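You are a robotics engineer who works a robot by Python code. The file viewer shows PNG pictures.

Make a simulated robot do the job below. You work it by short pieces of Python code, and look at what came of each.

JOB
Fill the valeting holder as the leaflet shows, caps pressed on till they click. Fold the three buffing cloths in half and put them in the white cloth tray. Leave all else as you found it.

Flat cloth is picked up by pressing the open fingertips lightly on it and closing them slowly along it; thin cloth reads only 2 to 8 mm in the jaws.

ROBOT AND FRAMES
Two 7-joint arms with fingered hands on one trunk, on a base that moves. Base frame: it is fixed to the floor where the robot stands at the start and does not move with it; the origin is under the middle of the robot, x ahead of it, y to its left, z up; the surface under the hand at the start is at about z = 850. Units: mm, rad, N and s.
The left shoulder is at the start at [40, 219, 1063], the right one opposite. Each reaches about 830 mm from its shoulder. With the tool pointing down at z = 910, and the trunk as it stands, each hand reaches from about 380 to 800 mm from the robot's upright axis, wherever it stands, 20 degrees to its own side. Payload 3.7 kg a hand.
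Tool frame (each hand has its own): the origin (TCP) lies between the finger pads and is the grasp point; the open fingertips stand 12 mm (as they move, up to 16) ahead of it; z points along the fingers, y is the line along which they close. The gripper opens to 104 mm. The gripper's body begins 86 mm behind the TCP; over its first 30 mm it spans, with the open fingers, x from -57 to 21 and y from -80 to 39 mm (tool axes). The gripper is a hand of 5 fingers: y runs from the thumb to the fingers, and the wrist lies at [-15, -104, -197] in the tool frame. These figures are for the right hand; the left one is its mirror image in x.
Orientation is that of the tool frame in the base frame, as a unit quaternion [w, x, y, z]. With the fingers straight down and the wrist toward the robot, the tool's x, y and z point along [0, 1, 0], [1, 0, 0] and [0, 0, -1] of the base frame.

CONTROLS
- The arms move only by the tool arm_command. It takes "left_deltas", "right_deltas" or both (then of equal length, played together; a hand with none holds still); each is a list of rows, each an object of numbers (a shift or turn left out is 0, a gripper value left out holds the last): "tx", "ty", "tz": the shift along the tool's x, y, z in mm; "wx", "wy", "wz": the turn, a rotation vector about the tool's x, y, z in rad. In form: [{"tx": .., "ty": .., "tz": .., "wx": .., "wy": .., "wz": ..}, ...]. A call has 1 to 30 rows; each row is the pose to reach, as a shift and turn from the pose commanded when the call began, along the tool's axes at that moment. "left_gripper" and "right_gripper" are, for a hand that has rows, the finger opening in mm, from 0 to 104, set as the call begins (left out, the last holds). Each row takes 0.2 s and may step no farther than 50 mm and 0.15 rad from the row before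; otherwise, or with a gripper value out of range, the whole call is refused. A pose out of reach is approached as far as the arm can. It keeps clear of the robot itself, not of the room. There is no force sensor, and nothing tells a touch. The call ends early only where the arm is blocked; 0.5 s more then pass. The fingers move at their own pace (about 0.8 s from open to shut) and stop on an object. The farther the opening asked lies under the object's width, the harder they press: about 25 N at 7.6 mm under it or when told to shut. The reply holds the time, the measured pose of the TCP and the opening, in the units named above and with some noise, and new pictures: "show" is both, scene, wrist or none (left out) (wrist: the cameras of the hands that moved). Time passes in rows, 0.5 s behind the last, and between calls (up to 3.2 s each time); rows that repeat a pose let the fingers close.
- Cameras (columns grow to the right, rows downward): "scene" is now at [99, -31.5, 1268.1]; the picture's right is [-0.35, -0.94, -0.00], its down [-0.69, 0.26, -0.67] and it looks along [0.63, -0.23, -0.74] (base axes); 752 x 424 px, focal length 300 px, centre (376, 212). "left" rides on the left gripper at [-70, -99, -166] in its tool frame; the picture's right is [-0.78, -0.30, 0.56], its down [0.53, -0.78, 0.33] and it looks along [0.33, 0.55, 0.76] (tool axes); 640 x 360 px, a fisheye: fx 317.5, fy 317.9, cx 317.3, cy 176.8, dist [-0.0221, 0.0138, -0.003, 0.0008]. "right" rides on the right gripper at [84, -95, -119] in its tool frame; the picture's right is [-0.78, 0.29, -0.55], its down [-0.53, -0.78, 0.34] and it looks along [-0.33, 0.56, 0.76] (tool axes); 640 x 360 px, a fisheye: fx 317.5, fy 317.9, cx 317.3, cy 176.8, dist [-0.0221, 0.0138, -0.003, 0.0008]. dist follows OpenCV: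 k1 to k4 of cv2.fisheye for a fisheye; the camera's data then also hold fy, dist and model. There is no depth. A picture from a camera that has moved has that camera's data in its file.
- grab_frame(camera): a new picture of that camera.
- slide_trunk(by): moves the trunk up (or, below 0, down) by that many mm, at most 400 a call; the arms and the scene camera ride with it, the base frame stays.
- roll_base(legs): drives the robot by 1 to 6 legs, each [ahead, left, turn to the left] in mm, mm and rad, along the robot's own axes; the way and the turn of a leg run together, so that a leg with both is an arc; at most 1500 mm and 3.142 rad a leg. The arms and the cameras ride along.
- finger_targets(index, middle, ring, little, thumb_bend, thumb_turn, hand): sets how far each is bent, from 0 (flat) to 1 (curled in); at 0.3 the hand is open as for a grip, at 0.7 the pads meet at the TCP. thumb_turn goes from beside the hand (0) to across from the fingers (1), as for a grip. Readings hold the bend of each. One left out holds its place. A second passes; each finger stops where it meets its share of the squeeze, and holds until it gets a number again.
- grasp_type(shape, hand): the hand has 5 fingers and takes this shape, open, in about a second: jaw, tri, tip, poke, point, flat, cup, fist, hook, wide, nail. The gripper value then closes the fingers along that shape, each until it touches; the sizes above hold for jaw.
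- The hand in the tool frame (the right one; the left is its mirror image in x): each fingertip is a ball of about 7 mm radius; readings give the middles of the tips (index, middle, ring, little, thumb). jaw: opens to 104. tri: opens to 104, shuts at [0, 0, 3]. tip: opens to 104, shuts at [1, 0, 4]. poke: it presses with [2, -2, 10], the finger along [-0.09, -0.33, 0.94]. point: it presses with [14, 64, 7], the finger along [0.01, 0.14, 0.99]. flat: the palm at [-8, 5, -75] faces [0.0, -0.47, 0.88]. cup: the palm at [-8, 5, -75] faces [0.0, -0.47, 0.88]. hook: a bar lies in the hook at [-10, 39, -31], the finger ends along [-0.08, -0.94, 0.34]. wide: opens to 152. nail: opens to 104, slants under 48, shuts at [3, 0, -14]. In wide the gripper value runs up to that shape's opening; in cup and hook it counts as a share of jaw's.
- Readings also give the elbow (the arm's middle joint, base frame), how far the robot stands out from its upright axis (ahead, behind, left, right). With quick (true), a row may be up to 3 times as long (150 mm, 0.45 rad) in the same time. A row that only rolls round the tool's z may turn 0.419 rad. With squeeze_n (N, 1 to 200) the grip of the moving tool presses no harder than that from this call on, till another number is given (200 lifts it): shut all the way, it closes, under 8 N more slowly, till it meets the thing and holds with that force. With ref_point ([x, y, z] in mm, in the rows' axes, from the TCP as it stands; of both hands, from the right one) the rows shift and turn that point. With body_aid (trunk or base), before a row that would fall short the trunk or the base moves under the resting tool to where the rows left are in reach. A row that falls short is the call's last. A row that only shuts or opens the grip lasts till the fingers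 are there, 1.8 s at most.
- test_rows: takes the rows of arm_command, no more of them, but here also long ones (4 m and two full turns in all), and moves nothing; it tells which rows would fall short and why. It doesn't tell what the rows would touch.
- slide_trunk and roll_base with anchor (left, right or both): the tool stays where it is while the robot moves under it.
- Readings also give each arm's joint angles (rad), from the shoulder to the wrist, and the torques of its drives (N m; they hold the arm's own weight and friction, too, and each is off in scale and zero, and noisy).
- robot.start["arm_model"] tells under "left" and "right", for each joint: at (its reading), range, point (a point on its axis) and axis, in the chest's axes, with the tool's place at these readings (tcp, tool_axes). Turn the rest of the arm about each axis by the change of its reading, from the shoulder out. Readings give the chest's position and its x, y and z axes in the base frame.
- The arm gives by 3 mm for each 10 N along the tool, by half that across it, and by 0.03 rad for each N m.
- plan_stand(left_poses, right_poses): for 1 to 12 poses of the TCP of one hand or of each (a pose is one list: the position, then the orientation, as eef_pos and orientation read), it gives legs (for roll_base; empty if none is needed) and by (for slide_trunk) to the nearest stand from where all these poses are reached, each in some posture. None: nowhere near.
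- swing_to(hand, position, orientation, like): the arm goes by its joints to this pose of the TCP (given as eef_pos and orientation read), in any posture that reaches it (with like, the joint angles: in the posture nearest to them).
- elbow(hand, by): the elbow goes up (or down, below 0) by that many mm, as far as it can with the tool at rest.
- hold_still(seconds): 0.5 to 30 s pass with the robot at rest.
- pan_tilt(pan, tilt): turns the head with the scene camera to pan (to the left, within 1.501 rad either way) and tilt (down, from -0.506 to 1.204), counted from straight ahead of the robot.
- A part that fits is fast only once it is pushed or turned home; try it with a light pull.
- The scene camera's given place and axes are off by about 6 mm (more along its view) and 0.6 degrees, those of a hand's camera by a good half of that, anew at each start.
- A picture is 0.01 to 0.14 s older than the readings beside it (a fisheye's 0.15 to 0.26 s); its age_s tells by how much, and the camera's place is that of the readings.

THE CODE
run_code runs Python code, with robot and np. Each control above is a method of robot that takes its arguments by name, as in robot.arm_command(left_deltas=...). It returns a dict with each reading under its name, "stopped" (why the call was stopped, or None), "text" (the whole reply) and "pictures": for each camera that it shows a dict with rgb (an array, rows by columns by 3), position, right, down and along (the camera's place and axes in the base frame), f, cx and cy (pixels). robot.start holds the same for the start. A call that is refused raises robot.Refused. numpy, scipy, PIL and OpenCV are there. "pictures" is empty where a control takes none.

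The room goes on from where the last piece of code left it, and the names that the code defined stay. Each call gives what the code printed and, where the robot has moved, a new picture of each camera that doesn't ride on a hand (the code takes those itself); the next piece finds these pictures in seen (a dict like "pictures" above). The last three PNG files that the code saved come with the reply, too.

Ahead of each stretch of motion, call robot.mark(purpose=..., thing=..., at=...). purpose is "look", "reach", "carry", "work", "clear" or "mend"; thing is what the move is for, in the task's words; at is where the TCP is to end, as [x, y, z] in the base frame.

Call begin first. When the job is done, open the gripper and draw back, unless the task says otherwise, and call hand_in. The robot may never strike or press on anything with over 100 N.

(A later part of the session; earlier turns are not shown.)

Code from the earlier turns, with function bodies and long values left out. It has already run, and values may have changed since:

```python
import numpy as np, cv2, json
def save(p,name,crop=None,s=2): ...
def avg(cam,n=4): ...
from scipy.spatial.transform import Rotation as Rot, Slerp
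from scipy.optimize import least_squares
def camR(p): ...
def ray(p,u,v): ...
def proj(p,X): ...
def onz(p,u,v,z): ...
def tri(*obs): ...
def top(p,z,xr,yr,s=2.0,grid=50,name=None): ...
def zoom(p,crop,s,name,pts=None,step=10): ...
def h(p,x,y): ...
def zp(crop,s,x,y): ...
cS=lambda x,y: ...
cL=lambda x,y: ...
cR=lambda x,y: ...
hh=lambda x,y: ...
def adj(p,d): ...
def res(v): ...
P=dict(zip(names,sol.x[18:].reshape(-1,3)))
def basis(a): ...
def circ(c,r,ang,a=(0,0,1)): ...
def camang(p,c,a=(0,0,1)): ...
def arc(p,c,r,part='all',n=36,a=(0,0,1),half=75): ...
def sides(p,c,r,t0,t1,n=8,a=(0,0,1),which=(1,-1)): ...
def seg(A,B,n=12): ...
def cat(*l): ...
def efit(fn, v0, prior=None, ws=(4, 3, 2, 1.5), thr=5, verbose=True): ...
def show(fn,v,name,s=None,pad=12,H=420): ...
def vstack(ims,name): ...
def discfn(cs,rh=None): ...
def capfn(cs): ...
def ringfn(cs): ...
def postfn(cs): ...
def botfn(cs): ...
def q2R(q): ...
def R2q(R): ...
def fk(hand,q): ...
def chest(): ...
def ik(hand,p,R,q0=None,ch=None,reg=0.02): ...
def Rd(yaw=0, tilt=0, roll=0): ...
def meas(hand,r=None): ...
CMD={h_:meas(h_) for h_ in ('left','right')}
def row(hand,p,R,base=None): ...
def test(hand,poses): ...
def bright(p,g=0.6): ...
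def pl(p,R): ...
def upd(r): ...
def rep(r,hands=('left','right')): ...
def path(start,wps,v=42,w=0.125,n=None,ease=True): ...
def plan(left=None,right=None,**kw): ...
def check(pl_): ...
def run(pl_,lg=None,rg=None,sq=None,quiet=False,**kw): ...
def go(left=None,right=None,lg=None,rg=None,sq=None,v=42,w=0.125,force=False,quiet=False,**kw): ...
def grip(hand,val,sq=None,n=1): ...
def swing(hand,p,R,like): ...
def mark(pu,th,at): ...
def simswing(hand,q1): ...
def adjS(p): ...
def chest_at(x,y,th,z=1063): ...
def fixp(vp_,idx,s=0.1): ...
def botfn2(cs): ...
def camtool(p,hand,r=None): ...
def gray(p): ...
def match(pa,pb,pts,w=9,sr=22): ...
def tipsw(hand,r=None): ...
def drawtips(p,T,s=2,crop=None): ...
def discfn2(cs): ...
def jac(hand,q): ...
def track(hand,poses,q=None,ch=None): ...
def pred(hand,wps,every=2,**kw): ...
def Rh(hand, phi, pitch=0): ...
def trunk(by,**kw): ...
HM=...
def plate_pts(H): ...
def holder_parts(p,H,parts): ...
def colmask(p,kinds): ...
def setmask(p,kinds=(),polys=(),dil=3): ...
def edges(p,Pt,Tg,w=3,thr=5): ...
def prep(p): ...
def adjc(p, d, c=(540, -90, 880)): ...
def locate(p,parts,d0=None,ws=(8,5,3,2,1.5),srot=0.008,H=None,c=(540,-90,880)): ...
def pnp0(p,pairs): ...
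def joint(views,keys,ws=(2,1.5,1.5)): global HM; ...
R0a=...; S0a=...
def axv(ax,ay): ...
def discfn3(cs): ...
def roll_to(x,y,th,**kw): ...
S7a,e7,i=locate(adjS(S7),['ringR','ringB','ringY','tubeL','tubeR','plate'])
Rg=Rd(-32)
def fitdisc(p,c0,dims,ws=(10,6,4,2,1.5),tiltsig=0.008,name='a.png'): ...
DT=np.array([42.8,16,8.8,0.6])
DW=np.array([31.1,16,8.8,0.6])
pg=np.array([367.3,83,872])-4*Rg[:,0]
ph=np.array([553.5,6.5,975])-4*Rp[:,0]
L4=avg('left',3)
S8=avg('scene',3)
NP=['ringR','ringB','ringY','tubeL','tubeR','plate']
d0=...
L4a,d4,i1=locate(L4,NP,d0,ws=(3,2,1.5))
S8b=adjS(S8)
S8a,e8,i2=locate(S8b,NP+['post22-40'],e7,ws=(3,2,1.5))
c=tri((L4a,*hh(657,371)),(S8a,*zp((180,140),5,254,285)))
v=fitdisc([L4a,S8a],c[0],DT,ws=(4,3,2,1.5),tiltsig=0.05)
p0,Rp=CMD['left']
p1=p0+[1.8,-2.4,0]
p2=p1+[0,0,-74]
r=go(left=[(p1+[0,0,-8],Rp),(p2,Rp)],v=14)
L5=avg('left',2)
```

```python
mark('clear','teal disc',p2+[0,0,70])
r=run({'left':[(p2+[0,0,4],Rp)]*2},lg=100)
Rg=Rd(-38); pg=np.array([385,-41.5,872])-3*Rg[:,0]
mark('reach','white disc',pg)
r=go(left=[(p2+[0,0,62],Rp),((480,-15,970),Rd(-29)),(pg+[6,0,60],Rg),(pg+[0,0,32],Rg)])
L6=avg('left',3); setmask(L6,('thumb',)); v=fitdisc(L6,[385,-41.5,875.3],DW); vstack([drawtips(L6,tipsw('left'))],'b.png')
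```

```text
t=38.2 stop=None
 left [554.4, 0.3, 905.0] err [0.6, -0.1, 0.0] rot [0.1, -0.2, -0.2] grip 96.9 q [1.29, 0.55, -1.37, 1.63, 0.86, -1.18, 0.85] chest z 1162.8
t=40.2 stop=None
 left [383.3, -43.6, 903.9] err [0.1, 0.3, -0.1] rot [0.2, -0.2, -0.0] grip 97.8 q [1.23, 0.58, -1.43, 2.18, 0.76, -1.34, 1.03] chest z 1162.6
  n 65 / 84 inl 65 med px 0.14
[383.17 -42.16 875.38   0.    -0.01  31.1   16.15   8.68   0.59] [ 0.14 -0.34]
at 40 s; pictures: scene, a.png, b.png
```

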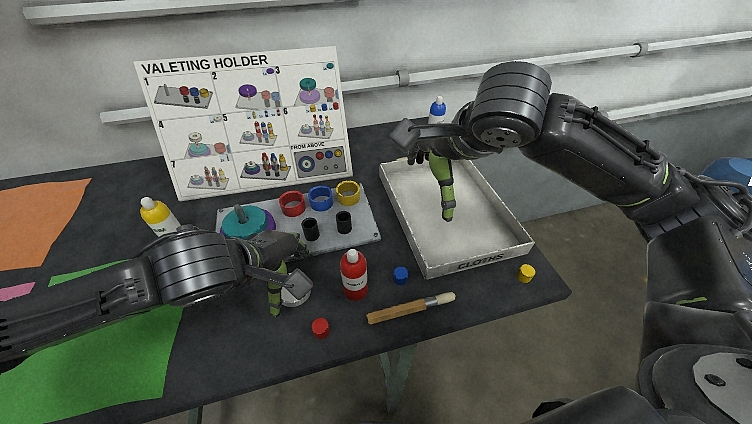

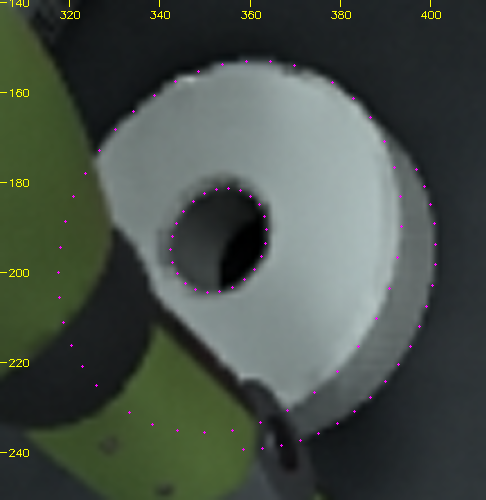

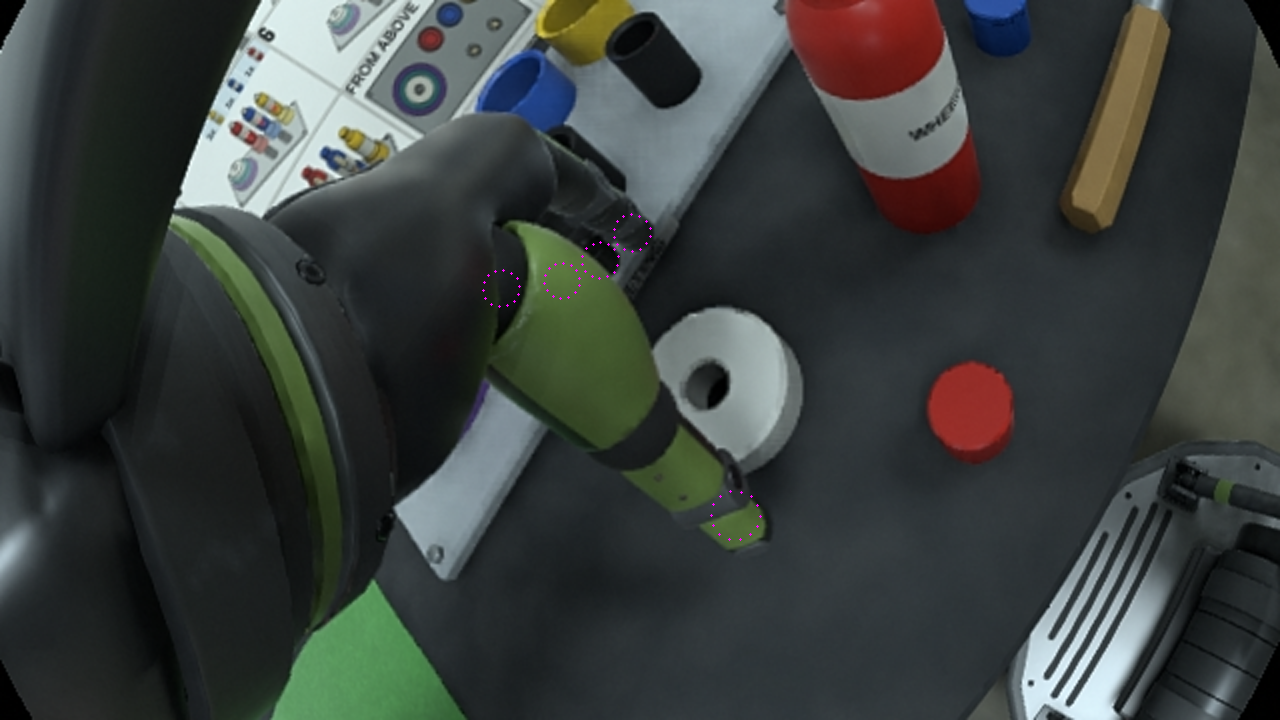

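```python
pg=np.array([383.2,-42.2,873])-3*Rg[:,0]
r=go(left=[(pg,Rg)],v=10,lg=80)
r=grip('left',51,sq=16); print(r['left_fingertips'])
assert r['left_grip_width']>54
mark('carry','white disc',(554,1,922))
Rp=Rd(-24); ph=np.array([555,4.2,976])-3*Rp[:,0]
r=go(left=[(pg+[0,0,30],Rg),((450,-22,972),Rd(-31)),(ph,Rp)]); print(r['left_fingertips'],r['left_elbow'])
L7=avg('left',3); S9=avg('scene',3); vstack([drawtips(L7,tipsw('left'))],'b.png'); zoom(S9,(180,140,400,300),5,'a.png')
```

```text
t=41.6 stop=None
 left [382.5, -44.2, 872.9] err [1.1, 0.4, -0.1] rot [0.2, -0.1, -0.0] grip 79.1 q [1.16, 0.58, -1.47, 2.15, 0.67, -1.3, 1.03] chest z 1162.6
t=42.7 stop=None
 left [382.5, -44.1, 873.1] err [1.1, 0.5, 0.1] rot [0.2, -0.1, -0.0] grip 54.8 q [1.16, 0.58, -1.47, 2.15, 0.67, -1.3, 1.03] chest z 1162.6
[[-6.4, 34.7, 3.7], [11.2, 37.3, 3.5], [27.7, 32.5, -0.3], [42.8, 33.2, -12.2], [0.4, -34.7, 3.3]]
t=44.8 stop=None
 left [554.0, 1.2, 976.2] err [0.2, -0.3, 0.2] rot [0.0, -0.3, -0.2] grip 54.1 q [1.41, 0.56, -1.3, 1.65, 1.0, -1.28, 0.77] chest z 1161.5
[[-6.0, 33.3, 4.4], [10.5, 36.1, 4.3], [28.4, 28.7, -0.2], [42.9, 31.0, -12.1], [-0.3, -36.1, 2.5]] [331.1, 316.0, 1121.8]
at 45 s; pictures: scene, b.png, a.png
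```

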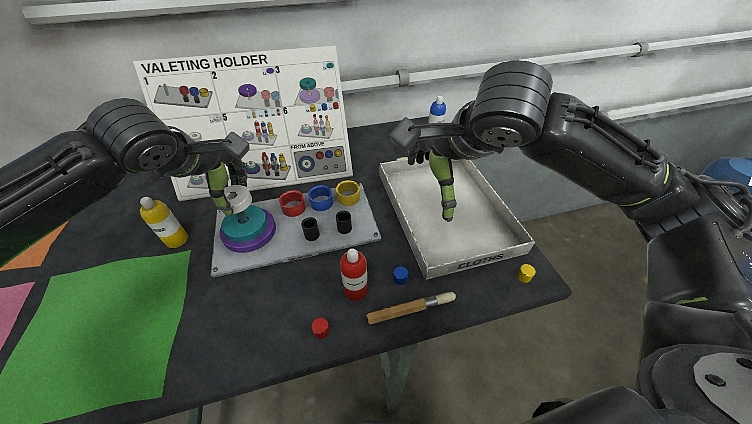

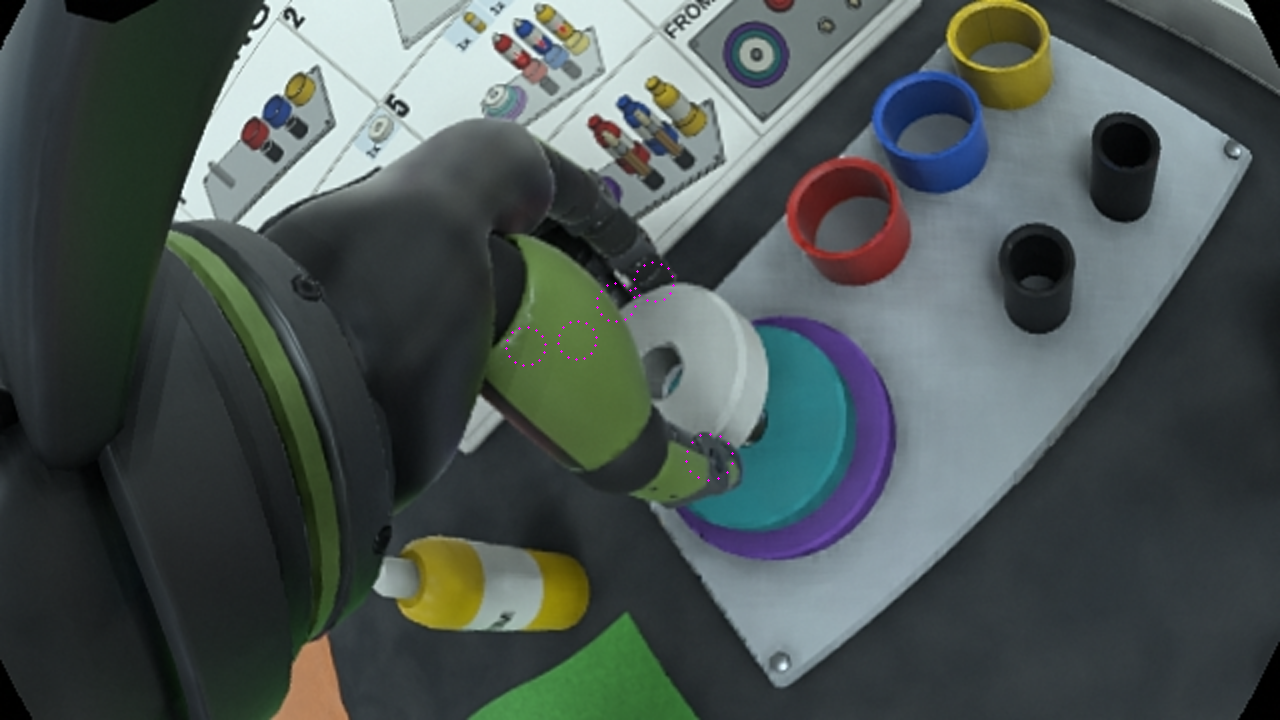

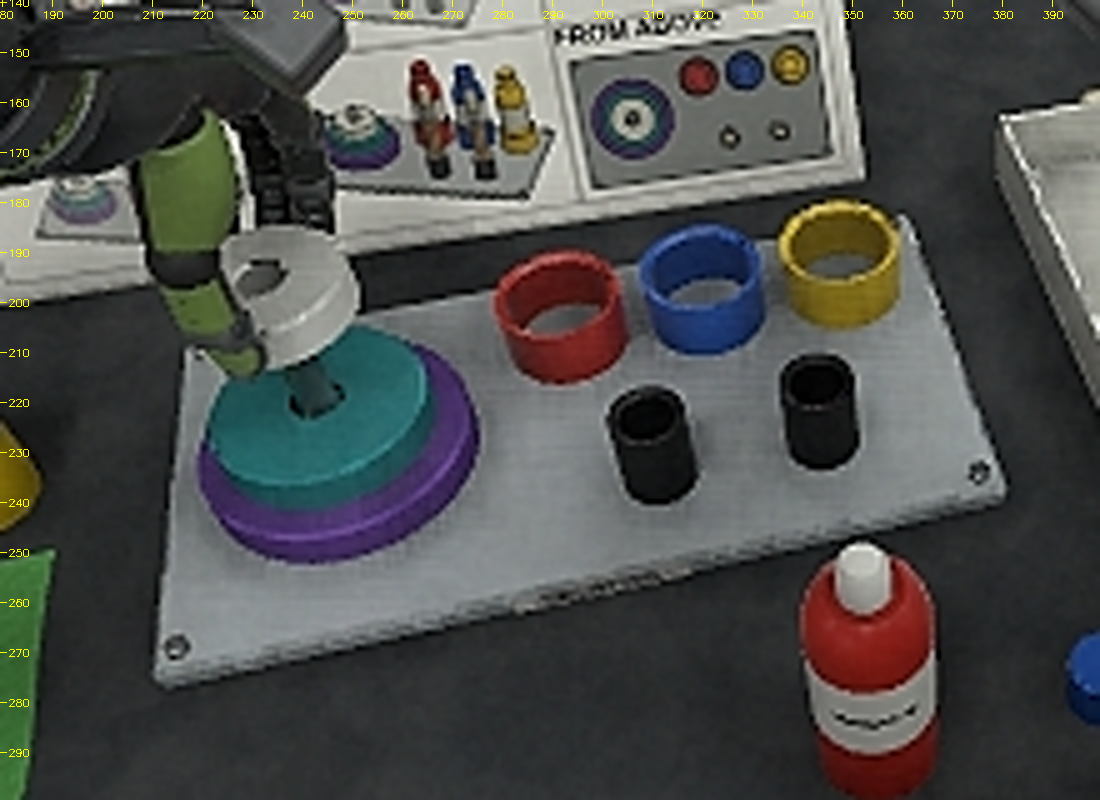

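```python
setmask(L7,('thumb','teal','purple'),[np.array([(0,0),(480,110),(660,240),(770,330),(770,520),(600,540),(0,720)])/2])
L7a,d7,i1=locate(L7,NP,d4,ws=(3,2,1.5))
S9b=adjS(S9); setmask(S9b,('thumb','teal','purple'),[[(205,180),(252,180),(254,205),(225,218),(205,205)]]); S9a,e9,i2=locate(S9b,NP,e8,ws=(3,2,1.5))
setmask(L7a,('thumb',),[np.array([(480,230),(600,280),(670,420),(720,435),(745,480),(660,520),(480,400)])/2]); setmask(S9a,('thumb',),[np.array([zp((180,140),5,*q) for q in [(150,250),(220,250),(268,350),(250,385),(180,340)]])],dil=1)
c=tri((L7a,*hh(660,370)),(S9a,*zp((180,140),5,259,278))); print(c)
v=fitdisc([L7a,S9a],c[0],DW,ws=(8,6,4,3,2,1.5),tiltsig=0.3); print('bottom',v[:3]-16*axv(*v[3:5]),HM['post'])
```

```text
n 209 / 238 inl 178 med px 0.22
  cam corr [ 0.2  0.6 -4.3] [ 0.31  0.43 -0.34]
  n 223 / 238 inl 212 med px 0.17
  cam corr [-1.3  0.3  1.4] [ 0.19  0.11 -0.06]
(array([549.41,   4.66, 978.95]), [0.7, 0.7])
  n 99 / 168 inl 78 med px 0.30
[547.83   3.52 980.78  -0.32  -0.04  31.11  14.76   7.21  13.52] [-18.32  -2.54]
bottom [552.7    4.19 965.55] [553.13   6.38]
at 45 s; pictures: a.png
```

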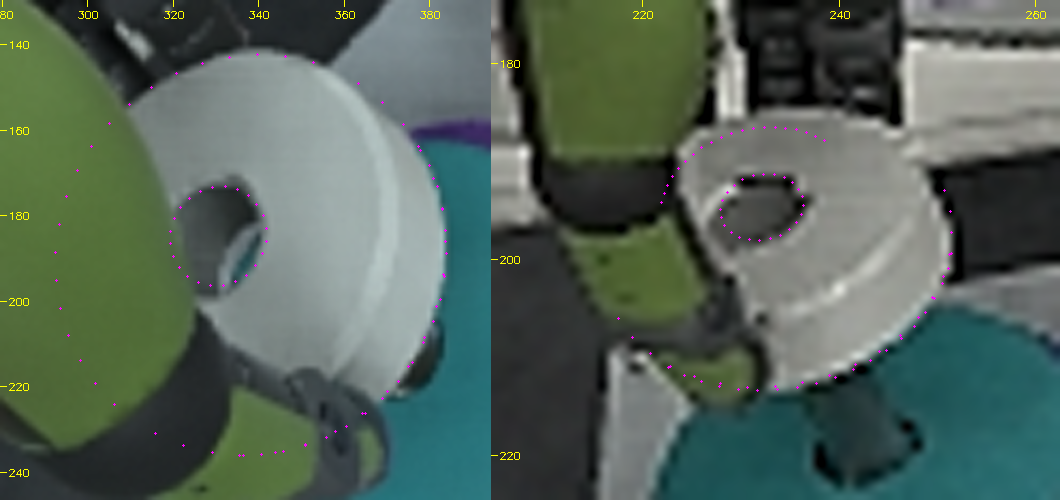

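```python
def cdist(p,c,r,a,uv):
    Q=proj(p,circ(c,r,np.linspace(0,2*np.pi,181),a)[0]); A=Q[:-1];D=Q[1:]-A; o=[]
    for q in np.array(uv,float):
        t=np.clip(((q-A)*D).sum(1)/(D*D).sum(1),0,1); E=q-(A+t[:,None]*D); i=np.argmin((E*E).sum(1))
        o.append(np.sign(D[i,0]*E[i,1]-D[i,1]*E[i,0])*np.linalg.norm(E[i]))
    return np.array(o)
a_=lambda l:[(300+(x-88)/4.275,140+(y-45)/4.26) for x,y in l]; b_=lambda l:[(220+(x-642)/9.85,180+(y-63)/9.8) for x,y in l]
def rs(v):
    c=v[:3]; a=axv(*v[3:5]); r=31.3; T=v[5]
    return np.r_[cdist(L7a,c,r-1.5,a,a_([(330,75),(360,120),(375,180),(376,240),(360,310),(338,360),(135,100),(180,68),(250,48)])),
      cdist(L7a,c-1.5*a,r,a,a_([(378,130),(392,180),(392,240),(378,310),(352,368)])),
      cdist(L7a,c-T*a,r,a,a_([(415,150),(437,200),(444,260),(436,320),(405,385)])),
      cdist(L7a,c,9,a,a_([(232,177),(258,200),(265,240),(245,285),(210,297),(180,270),(172,230),(195,187)])),
      cdist(S9a,c-0.7*a,r-0.7,a,b_([(790,312),(830,296),(870,266),(900,232),(690,140),(730,118),(790,108),(860,118)])),
      cdist(S9a,c-T*a,r,a,b_([(950,250),(925,315),(870,365),(790,390)])),
      cdist(S9a,c,9,a,b_([(720,195),(750,176),(795,176),(806,203),(780,235),(735,248)])),(T-16.5)/1]
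so=least_squares(rs,[549.4,4.7,979,0,0.1,16.5],loss='soft_l1',x_scale=[1,1,1,.02,.02,1]); v=so.x; a=axv(*v[3:5])
print(v,'tilt',np.degrees(np.arccos(a[2])),a,'in tool',CMD['left'][1].T@a); print(so.fun.round(1)); print('centre',v[:3]-9*a)
```

```text
[553.59   5.06 973.65   0.02   0.18  16.19] tilt 10.034907150134407 [0.02 0.17 0.98] in tool [ 0.17 -0.05 -0.98]
[ 1.1  0.3 -0.7 -0.8 -0.6  0.4  0.3 -0.5 -0.2 -0.1 -0.2 -0.6 -0.2  0.7 -3.2 -1.9 -0.7  0.6  1.5  1.1  1.1  1.2  1.2 -0.2 -1.8 -0.5  0.3 -0.6 -0.   0.1  0.3
  1.   1.  -0.1 -1.3 -0.7  0.6  1.   0.   1.4  1.3  0.7 -0.1 -0.3 -0.3 -0.3]
centre [553.38   3.5  964.79]
at 45 s; pictures: none, as the robot has not moved
```

```python
def align(hand,cW,a,targetW,dcam=np.zeros(3)):
    # turn so that axis a becomes upright; bring point cW (model frame) to targetW. dcam: model minus told frame
    p,R=CMD[hand]; ax=np.cross(a,[0,0,1.]); ang=np.arcsin(np.linalg.norm(ax)); Q=Rot.from_rotvec(ax/max(np.linalg.norm(ax),1e-9)*ang).as_matrix()
    off=np.asarray(cW)-dcam-p
    return np.asarray(targetW)-dcam-Q@off,Q@R
cW=v[:3]-9*a
p1,Rp=align('left',cW,a,[553.1,6.2,cW[2]],d7[:3]); print(p1,CMD['left'][0])
r=go(left=[(p1+[0,0,-3],Rp)],w=0.07)
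p2=p1+[0,0,-51]
r=go(left=[(p2,Rp)],v=12); print(r['left_fingertips'])
L8=avg('left',2); save(L8,'b.png',crop=(200,60,520,330),s=3)
```

```text
[553.34   2.98 975.66] [553.78   1.46 976.  ]
t=46.0 stop=None
 left [553.6, 2.3, 973.3] err [0.3, -0.7, 0.6] rot [0.3, -0.2, -0.2] grip 54.1 q [1.46, 0.47, -1.37, 1.62, 0.94, -1.41, 0.76] chest z 1161.5
t=47.2 stop=None
 left [554.9, 1.8, 926.6] err [1.6, -1.2, 1.9] rot [-0.0, -0.4, -0.1] grip 54.1 q [1.39, 0.48, -1.43, 1.61, 0.86, -1.33, 0.8] chest z 1162.2
[[-5.6, 35.0, 4.4], [10.5, 36.1, 4.3], [27.9, 29.3, 0.9], [42.9, 31.0, -12.1], [1.2, -35.4, 2.8]]
at 47 s; pictures: scene, b.png
```

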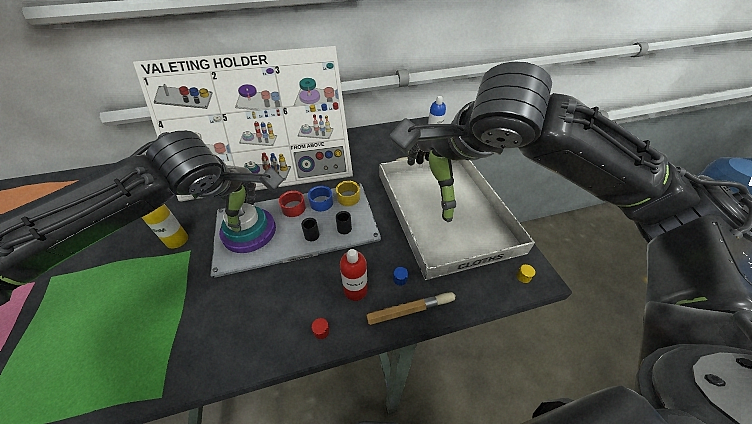

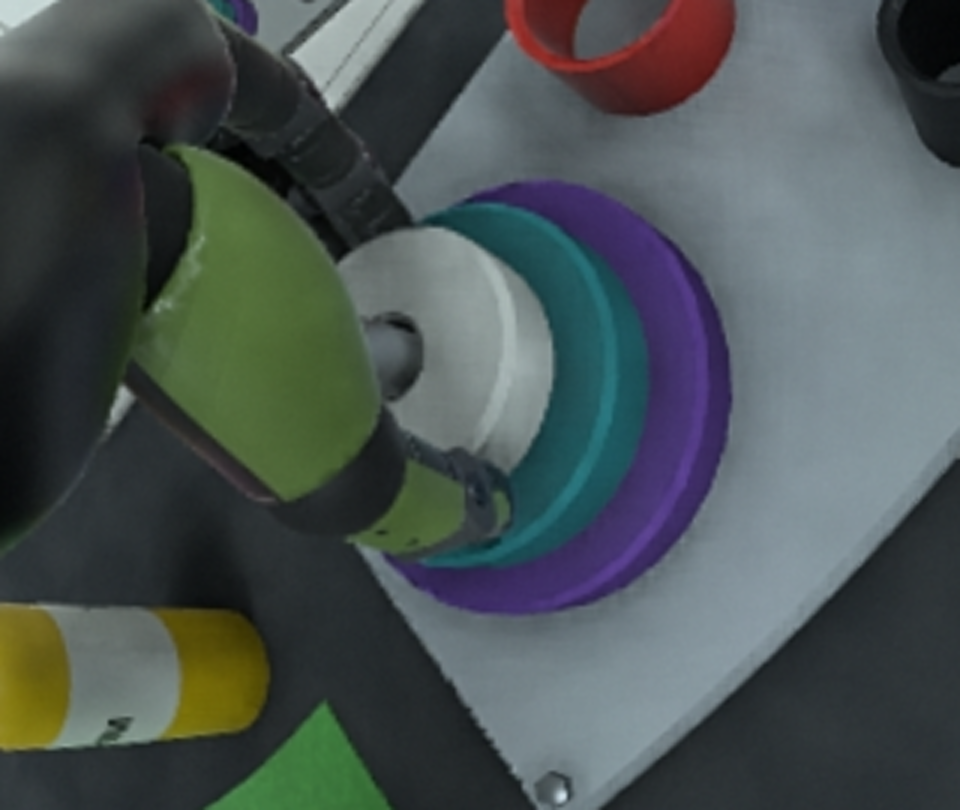

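```python
mark('clear','white disc',p2+[0,0,60])
r=upd(robot.grasp_type(shape='tri',hand='left')); r=upd(robot.grasp_type(shape='tri',hand='right')); print(r['left_fingertips'],r['right_fingertips'])
RgL=Rd(-50); pgL=np.array([337,-146.5,940])-2.5*RgL[:,0]
RgR=Rd(-76,0,45); print(RgR)
pgR=np.array([704,-549,932])+2*np.cross([0,0,1],RgR[:,1])
wl=[(p2+[0,0,55],Rp),((450,-65,1020),Rd(-37)),(pgL+[8,8,75],RgL),(pgL+[0,0,45],RgL)]
wr=[((480,-440,1020),Rd(-45,0,25)),(pgR-75*RgR[:,2],RgR)]
o=pred('left',wl+[(pgL,RgL)],every=3); print(); o=pred('right',wr+[(pgR,RgR)],every=3)
print(check(plan(left=wl,right=wr)))
```

```text
[[-8.2, 57.1, 2.6], [9.6, 58.6, 4.0], [25.1, -8.6, -55.3], [36.4, -8.6, -62.5], [0.0, -59.3, 2.0]] [[9.3, 58.8, 3.1], [-7.8, 58.7, 3.8], [-25.0, -6.7, -52.0], [-36.3, -8.4, -57.6], [0.4, -59.9, 0.7]]
[[ 0.69  0.24  0.69]
 [ 0.17 -0.97  0.17]
 [ 0.71  0.   -0.71]]
   [553.   3. 951.] q [ 1.43  0.47 -1.4   1.61  0.91 -1.37  0.78] elbow [ 342.  292. 1124.] wrist [ 459.   24. 1153.] e 0.0
   [ 504.  -29. 1012.] q [ 1.49  0.49 -1.31  1.77  1.06 -1.41  0.77] elbow [ 342.  299. 1144.] wrist [ 420.   24. 1212.] e 0.0
   [ 399.  -99. 1019.] q [ 1.48  0.38 -1.29  2.    1.07 -1.45  0.93] elbow [ 351.  265. 1141.] wrist [ 332.  -18. 1217.] e 0.0
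   [ 335. -148.  984.] q [ 1.43  0.24 -1.38  2.06  0.97 -1.43  1.02] elbow [ 356.  219. 1122.] wrist [ 280.  -58. 1181.] e 0.0
   [ 335. -148.  940.] q [ 1.35  0.25 -1.46  2.06  0.86 -1.38  1.03] elbow [ 352.  223. 1097.] wrist [ 280.  -58. 1137.] e 0.0

   [ 379. -311. 1020.] q [ 0.99  1.06 -0.68  2.3   1.   -1.71  1.06] elbow [ 116. -525. 1086.] wrist [ 269. -311. 1215.] e 0.0
   [ 422. -377. 1020.] q [ 0.87  1.18 -0.58  2.13  0.97 -1.5   1.2 ] elbow [  78. -539. 1091.] wrist [ 295. -377. 1204.] e 0.0
   [ 483. -443. 1020.] q [ 0.84  1.13 -0.54  1.87  0.89 -1.37  1.33] elbow [  86. -534. 1080.] wrist [ 339. -437. 1191.] e 0.0
   [ 577. -527. 1007.] q [ 0.91  0.94 -0.55  1.44  0.65 -1.17  1.44] elbow [ 137. -505. 1056.] wrist [ 413. -490. 1155.] e 0.0
   [ 674. -560.  971.] q [ 1.08  0.63 -0.59  0.87  0.37 -0.9   1.59] elbow [ 218. -441. 1055.] wrist [ 503. -495. 1100.] e 0.0
   [ 706. -549.  932.] q [ 1.17  0.48 -0.62  0.53  0.32 -0.71  1.57] elbow [ 253. -402. 1067.] wrist [ 535. -483. 1061.] e 0.0
every row is in reach
left fingertips at the last pose, as now bent (base frame): [[366.0, -197.0, 982.0], [380.0, -187.0, 981.0], [349.0, -126.0, 1040.0], [358.0, -117.0, 1047.0], [297.0, -103.0, 983.0]]
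right fingertips at the last pose, as now bent (base frame): [[678.0, -614.0, 990.0], [667.0, -618.0, 977.0], [599.0, -567.0, 1007.0], [587.0, -568.0, 1003.0], [642.0, -503.0, 985.0]]
at 49 s; pictures: scene
```

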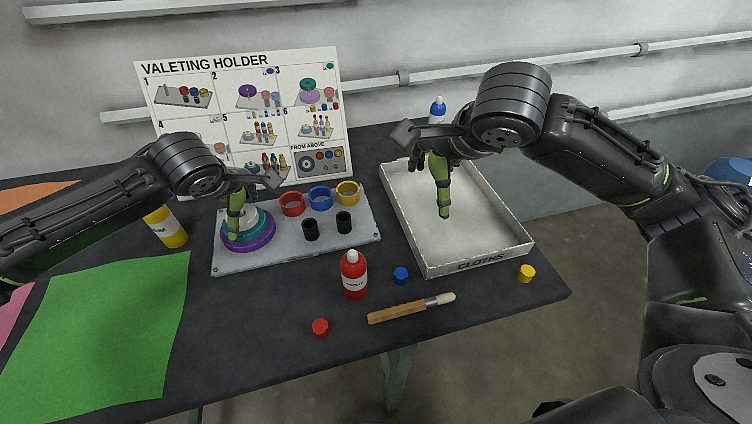

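```python
mark('reach','red bottle',pgL)
r=go(left=wl,right=wr)
L9=avg('left',3); R7=avg('right',3); vstack([drawtips(L9,tipsw('left'))],'a.png'); vstack([drawtips(R7,tipsw('right'))],'b.png')
```

```text
t=53.2 stop=None
 left [335.5, -148.5, 984.7] err [0.4, -0.4, -0.3] rot [0.1, 0.0, -0.0] grip 98.0 q [1.43, 0.24, -1.37, 2.07, 0.97, -1.44, 1.02]
 right [656.1, -560.7, 984.8] err [1.6, 0.6, -0.2] rot [0.0, 0.1, 0.3] grip 95.3 q [1.04, 0.7, -0.58, 1.03, 0.39, -0.99, 1.61] chest z 1162.9
at 54 s; pictures: scene, a.png, b.png
```

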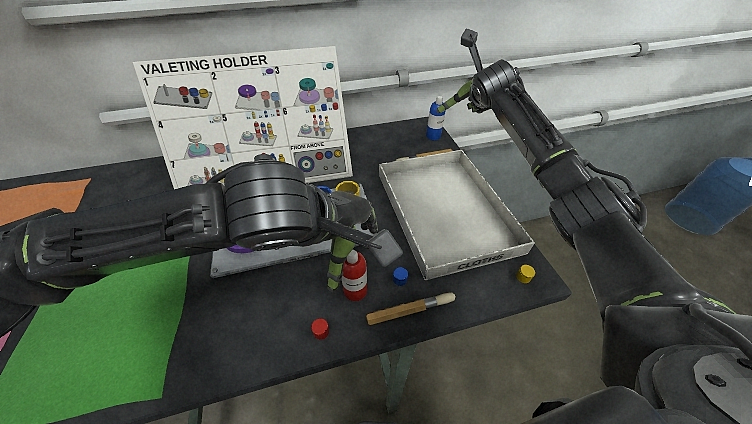

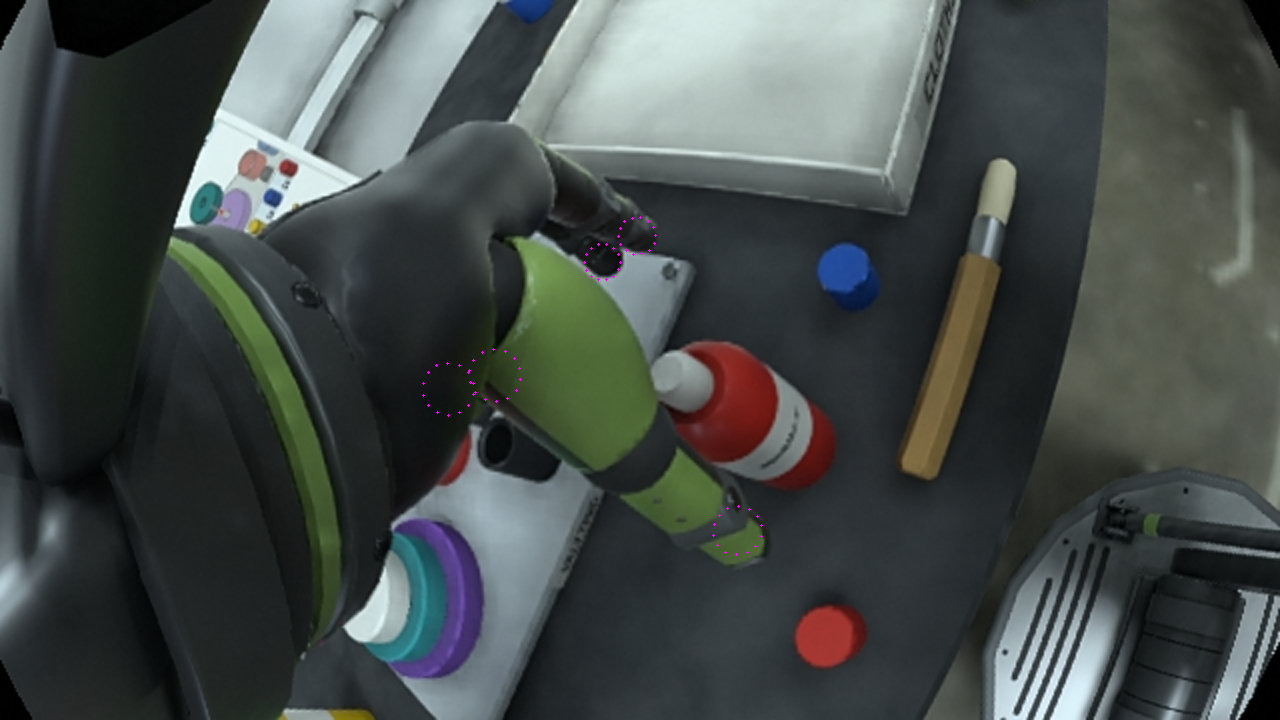

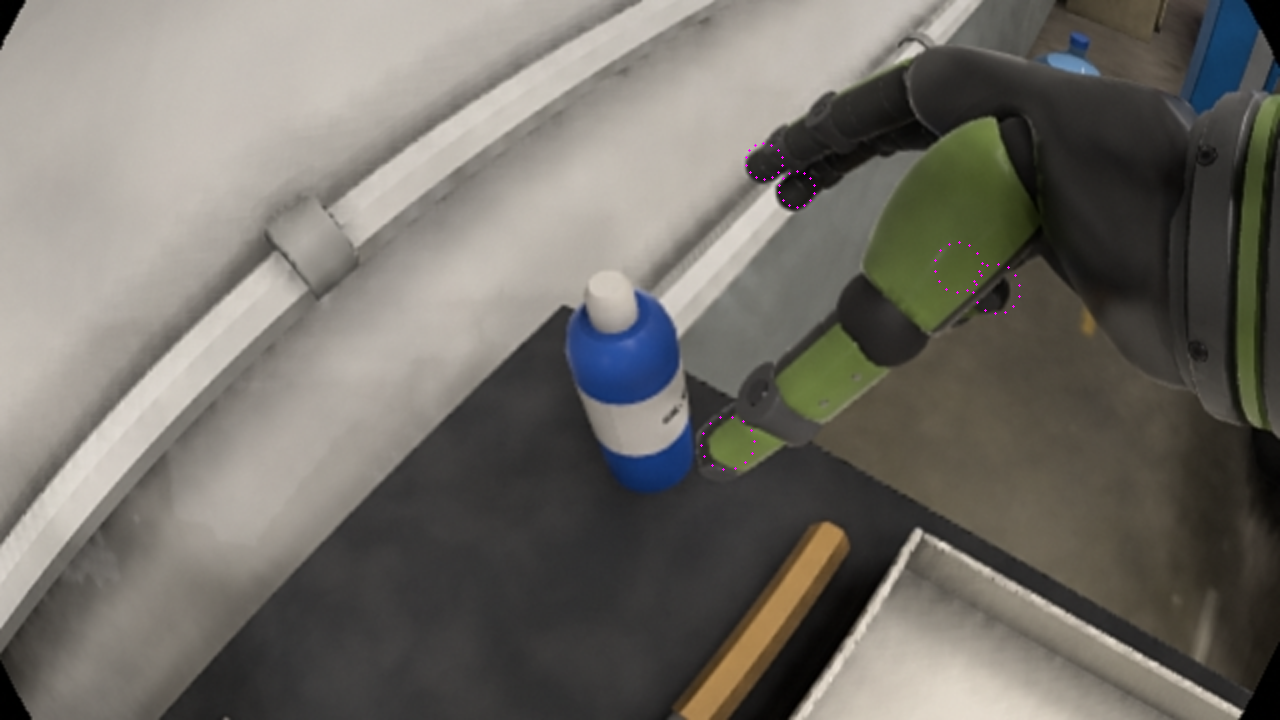

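```python
BD=np.array([22.0,35.0,71.0,9.0,102.0,119.5,7.0])  # r,l0,l1,rn,hn0,hn1,rt
def botparts(p,c,a,B,parts='sbLlnt'):
    r,l0,l1,rn,h0,h1,rt=B; l=[]
    if 's' in parts: l.append(sides(p,c,r,5,80,n=16,a=a))
    if 'u' in parts: l.append(sides(p,c,r,38,80,n=12,a=a))
    if 'b' in parts: l.append(arc(p,c+1*a,r-0.3,'near',n=24,half=65,a=a))
    if 'l' in parts: l.append(arc(p,c+l0*a,r,'near',n=24,half=65,a=a))
    if 'L' in parts: l.append(arc(p,c+l1*a,r,'near',n=24,half=65,a=a))
    if 'n' in parts: l+=[arc(p,c+h0*a,rn,'near',n=16,half=70,a=a),sides(p,c,rn,h0+2,h1-7,n=4,a=a)]
    if 't' in parts: l.append(arc(p,c+h1*a,rt,'far',n=12,half=50,a=a))
    return cat(*l)
def fitbot(cs,c0,a0=(0,0),tiltsig=0.006,ws=(8,5,3,2,1.5),name=None,parts='sbLlnt',free=False,H=500):
    cs=cs if isinstance(cs,list) else [cs]; pl_=parts if isinstance(parts,list) else [parts]*len(cs)
    f=lambda v:[(p,*botparts(p,v[:3],axv(*v[3:5]),v[5:] if free else BD,pa)) for p,pa in zip(cs,pl_)]
    v=efit(f,np.r_[c0,a0,BD] if free else np.r_[c0,a0],prior=lambda v:np.r_[v[3:5]/tiltsig,(v[5:]-BD)/[.05,2,2,.5,2,2,.5] if free else []],ws=ws)
    print(v,'tilt',np.degrees(v[3:5]).round(1)); im=show(f,v,name,H=H); return v,im
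for p in (S0a,R0a): p['mask']=None
v,i1=fitbot([S0a,R0a],[336.9,-146.9,858],free=True,ws=(3,2,1.5)); BD=v[5:].copy()
c=onz(R7,*hh(608,285),971); v,i3=fitbot(R7,c-[0,0,119],free=True)
setmask(L9,('thumb',),[np.array([(640,380),(680,440),(745,490),(770,550),(600,500)])/2]); c=onz(L9,*hh(668,372),980); v,i2=fitbot(L9,c-[0,0,119],free=True)
vstack([np.hstack([i1,i2,i3])],'a.png')
```

```text
n 180 / 180 inl 175 med px 0.16
[ 336.84 -147.04  857.06   -0.     -0.     22.24   37.26   78.7     8.93  104.41  120.59    7.15] tilt [-0.2 -0.2]
  n 89 / 90 inl 82 med px 0.19
[ 711.73 -546.3   852.87   -0.01   -0.     22.24   37.73   79.29    9.06  105.43  121.25    7.16] tilt [-0.5 -0.2]
  n 75 / 90 inl 72 med px 0.15
[ 337.13 -146.8   860.52   -0.      0.     22.24   37.2    78.55    9.21  104.51  120.27    7.21] tilt [-0.2  0.2]
at 54 s; pictures: a.png
```

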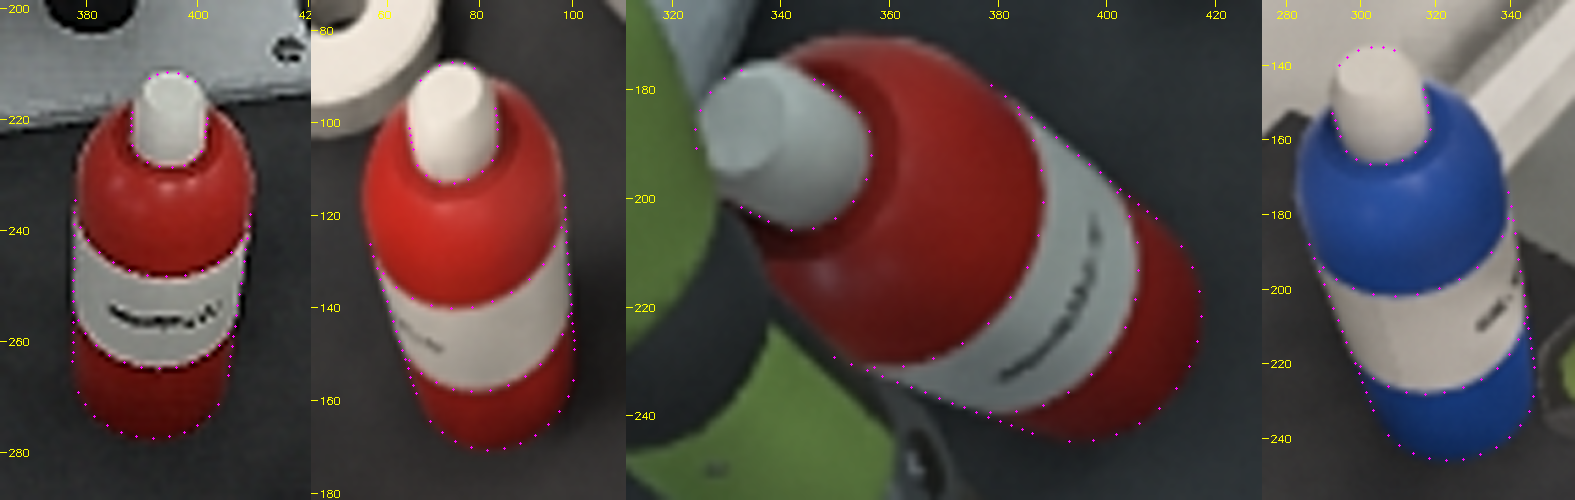

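```python
pgL=np.array([337.0,-146.7,942])-0.5*RgL[:,0]
r=go(left=[(pgL,RgL)],v=18,lg=76)
r=grip('left',34,sq=18); print(r['left_fingertips'])
assert r['left_grip_width']>36.5
mark('carry','red bottle',(580,-98,954))
Rp=Rd(-25); ph=np.array([580,-98.5,997])
r=go(left=[(pgL+[3,0,35],RgL),((420,-132,1010),Rd(-42)),((540,-106,1010),Rd(-29)),(ph,Rp)]); print(r['left_fingertips'],r['left_elbow'])
L10=avg('left',3); S10=avg('scene',3); vstack([drawtips(L10,tipsw('left'))],'b.png'); zoom(S10,(200,110,400,280),5,'a.png')
```

```text
t=57.2 stop=None
 left [337.0, -147.0, 941.8] err [0.4, 0.0, -0.2] rot [0.1, -0.1, 0.1] grip 79.0 q [1.34, 0.26, -1.44, 2.07, 0.86, -1.39, 1.02] chest z 1162.9
t=59.5 stop=None
 left [336.9, -146.7, 942.0] err [0.3, 0.3, 0.0] rot [0.0, -0.1, 0.1] grip 37.6 q [1.34, 0.26, -1.44, 2.07, 0.86, -1.39, 1.02] chest z 1162.9
[[-7.9, 23.9, 3.7], [8.6, 25.4, 3.5], [24.9, -6.6, -65.0], [36.7, -6.4, -70.6], [-0.7, -27.1, 3.0]]
t=62.0 stop=None
 left [580.1, -98.0, 996.5] err [0.1, 0.5, -0.5] rot [-0.0, -0.2, -0.2] grip 37.2 q [1.48, 0.24, -1.32, 1.33, 0.99, -1.28, 0.75] chest z 1165.4
[[-7.9, 23.9, 3.7], [8.2, 24.8, 3.6], [25.5, -5.1, -66.2], [36.5, -5.2, -71.2], [-0.7, -27.1, 3.0]] [356.1, 219.0, 1141.0]
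at 63 s; pictures: scene, b.png, a.png
```

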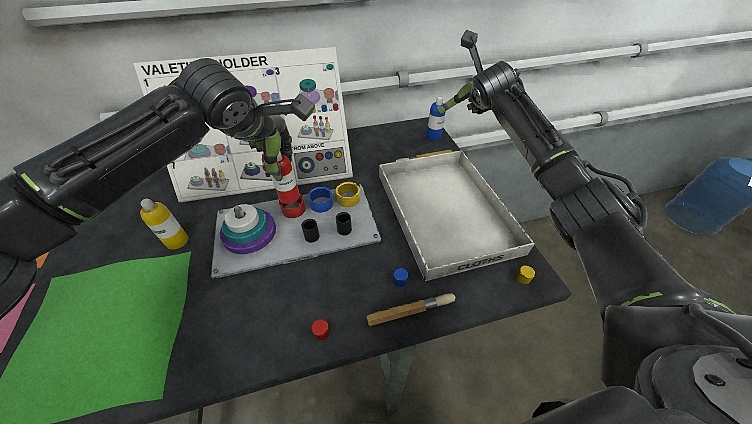

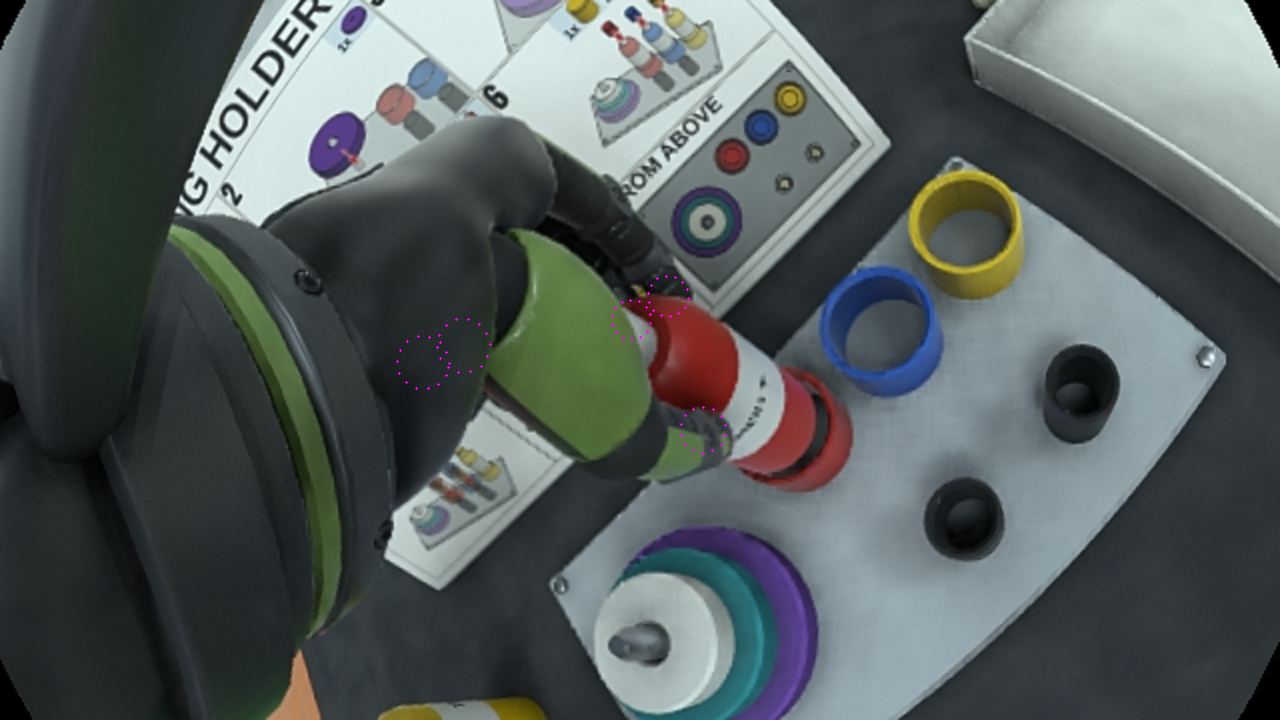

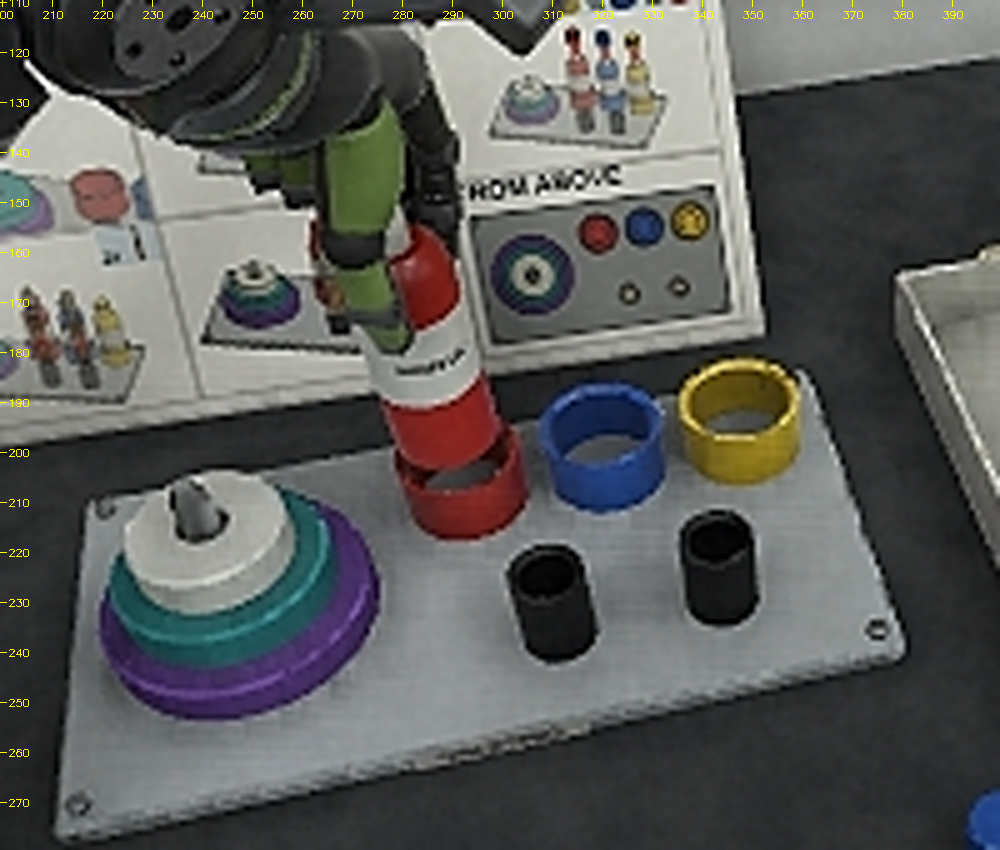

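```python
setmask(L10,('thumb','teal','purple'),[np.array([(0,0),(480,110),(700,280),(800,380),(815,420),(780,470),(600,500),(0,720)])/2],dil=2)
pp=['lowR','ringB','ringY','tubeL','tubeR','plate']
L10a,d10,i1=locate(L10,pp,d7,ws=(5,3,2,1.5))
S10b=adjS(S10); setmask(S10b,('thumb','teal','purple'),[[(270,160),(292,160),(299,198),(280,202)]],dil=1); S10a,e10,i2=locate(S10b,pp,e9,ws=(3,2,1.5))
setmask(L10a,('thumb',),[np.array([(640,380),(700,400),(735,430),(720,470),(600,500)])/2],dil=2); setmask(S10a,('thumb',),[[(265,150),(277,158),(282,178),(265,178)]],dil=1)
v,i3=fitbot([L10a,S10a],[580,-98,911],tiltsig=0.1,ws=(4,3,2,1.5),parts=['sbLl','sbLl']); print(HM['ringR'])
vstack([np.hstack([i1,i2]),i3],'a.png')
```

```text
n 197 / 228 inl 171 med px 0.28
  cam corr [ 0.6  1.5 -4.6] [ 0.21 -0.04 -0.2 ]
  n 216 / 228 inl 206 med px 0.17
  cam corr [-1.4  0.3  1.4] [ 0.14 -0.12 -0.09]
  n 106 / 136 inl 99 med px 0.18
[578.05 -96.06 911.29  -0.02   0.01] tilt [-1.3  0.6]
[580.28 -97.71]
at 63 s; pictures: a.png
```

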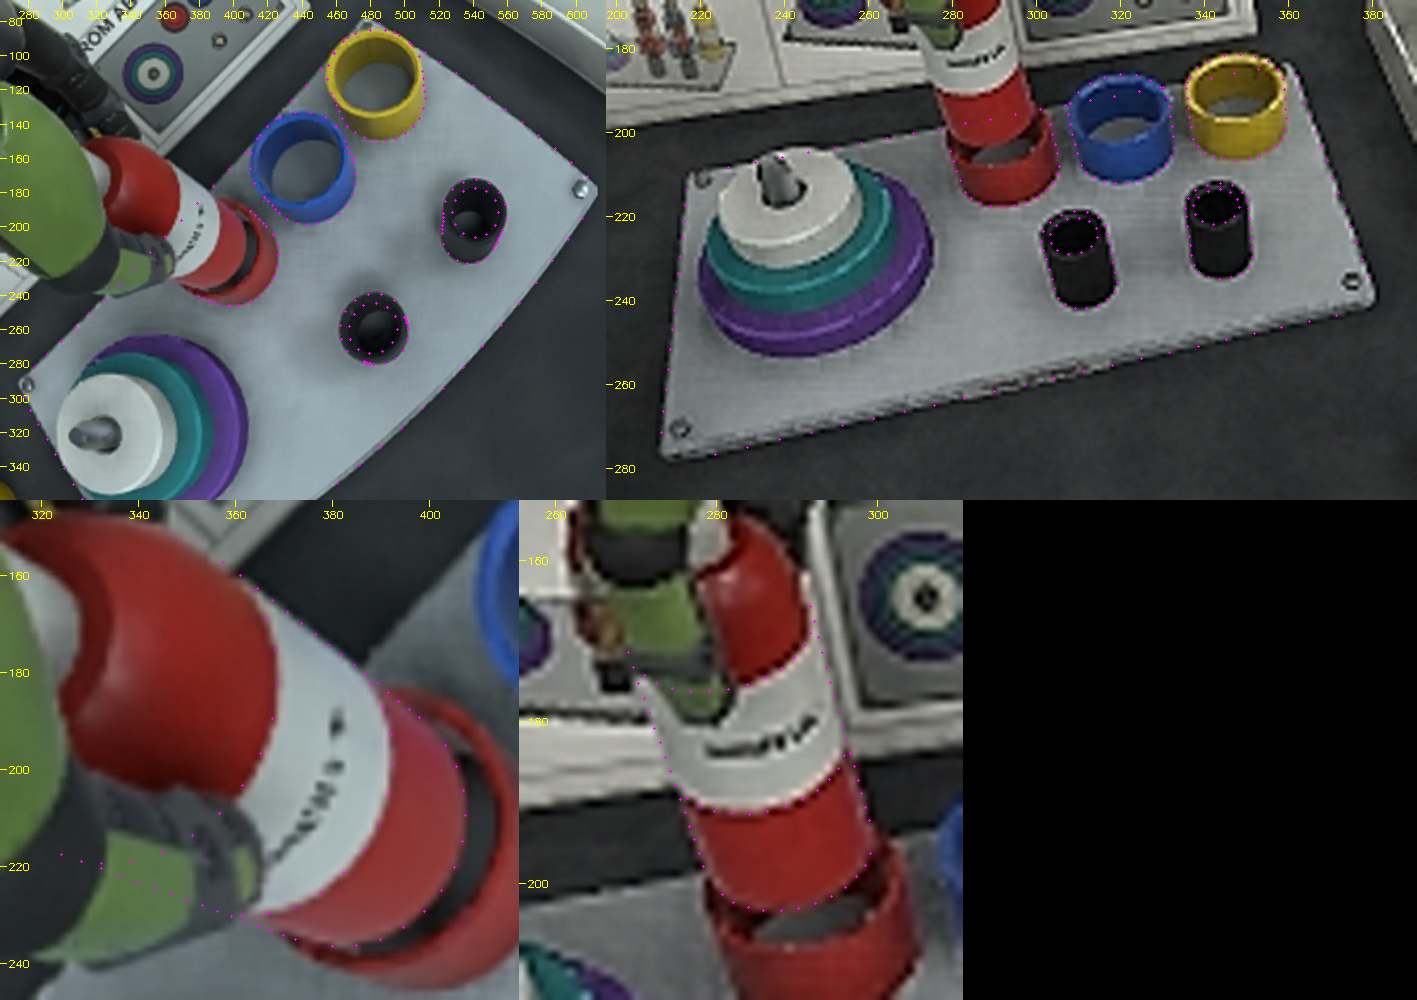

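```python
p1,Rp=align('left',v[:3],axv(*v[3:5]),[*HM['ringR'],v[2]],d10[:3]); print(p1-CMD['left'][0])
r=go(left=[(p1+[0,0,-6],Rp),(p1+[0,0,-24],Rp)],v=8); print(r['left_fingertips'])
dz=r['left_eef_pos'][2]-CMD['left'][0][2]
if dz<2:
    p2=p1+[0,0,-43]; r=go(left=[(p2,Rp)],v=10); print(r['left_fingertips'])
L11=avg('left',2); save(L11,'b.png',crop=(240,80,520,330),s=3)
```

```text
[ 4.07 -2.54 -0.09]
t=66.4 stop=None
 left [584.8, -100.8, 972.5] err [0.7, 0.2, -0.4] rot [0.0, -0.2, -0.1] grip 37.2 q [1.44, 0.21, -1.33, 1.27, 0.98, -1.25, 0.72] chest z 1165.4
[[-8.9, 24.6, 4.5], [9.1, 25.0, 4.3], [25.5, -5.1, -66.2], [36.5, -5.2, -71.2], [-0.7, -27.1, 3.0]]
t=67.5 stop=None
 left [584.8, -101.0, 954.3] err [0.7, 0.0, 0.4] rot [-0.1, -0.3, -0.1] grip 37.2 q [1.41, 0.22, -1.34, 1.27, 0.95, -1.23, 0.73] chest z 1165.4
[[-8.9, 24.6, 4.5], [9.1, 25.0, 4.3], [25.5, -5.1, -66.2], [36.5, -5.2, -71.2], [-0.7, -27.1, 3.0]]
at 68 s; pictures: scene, b.png
```

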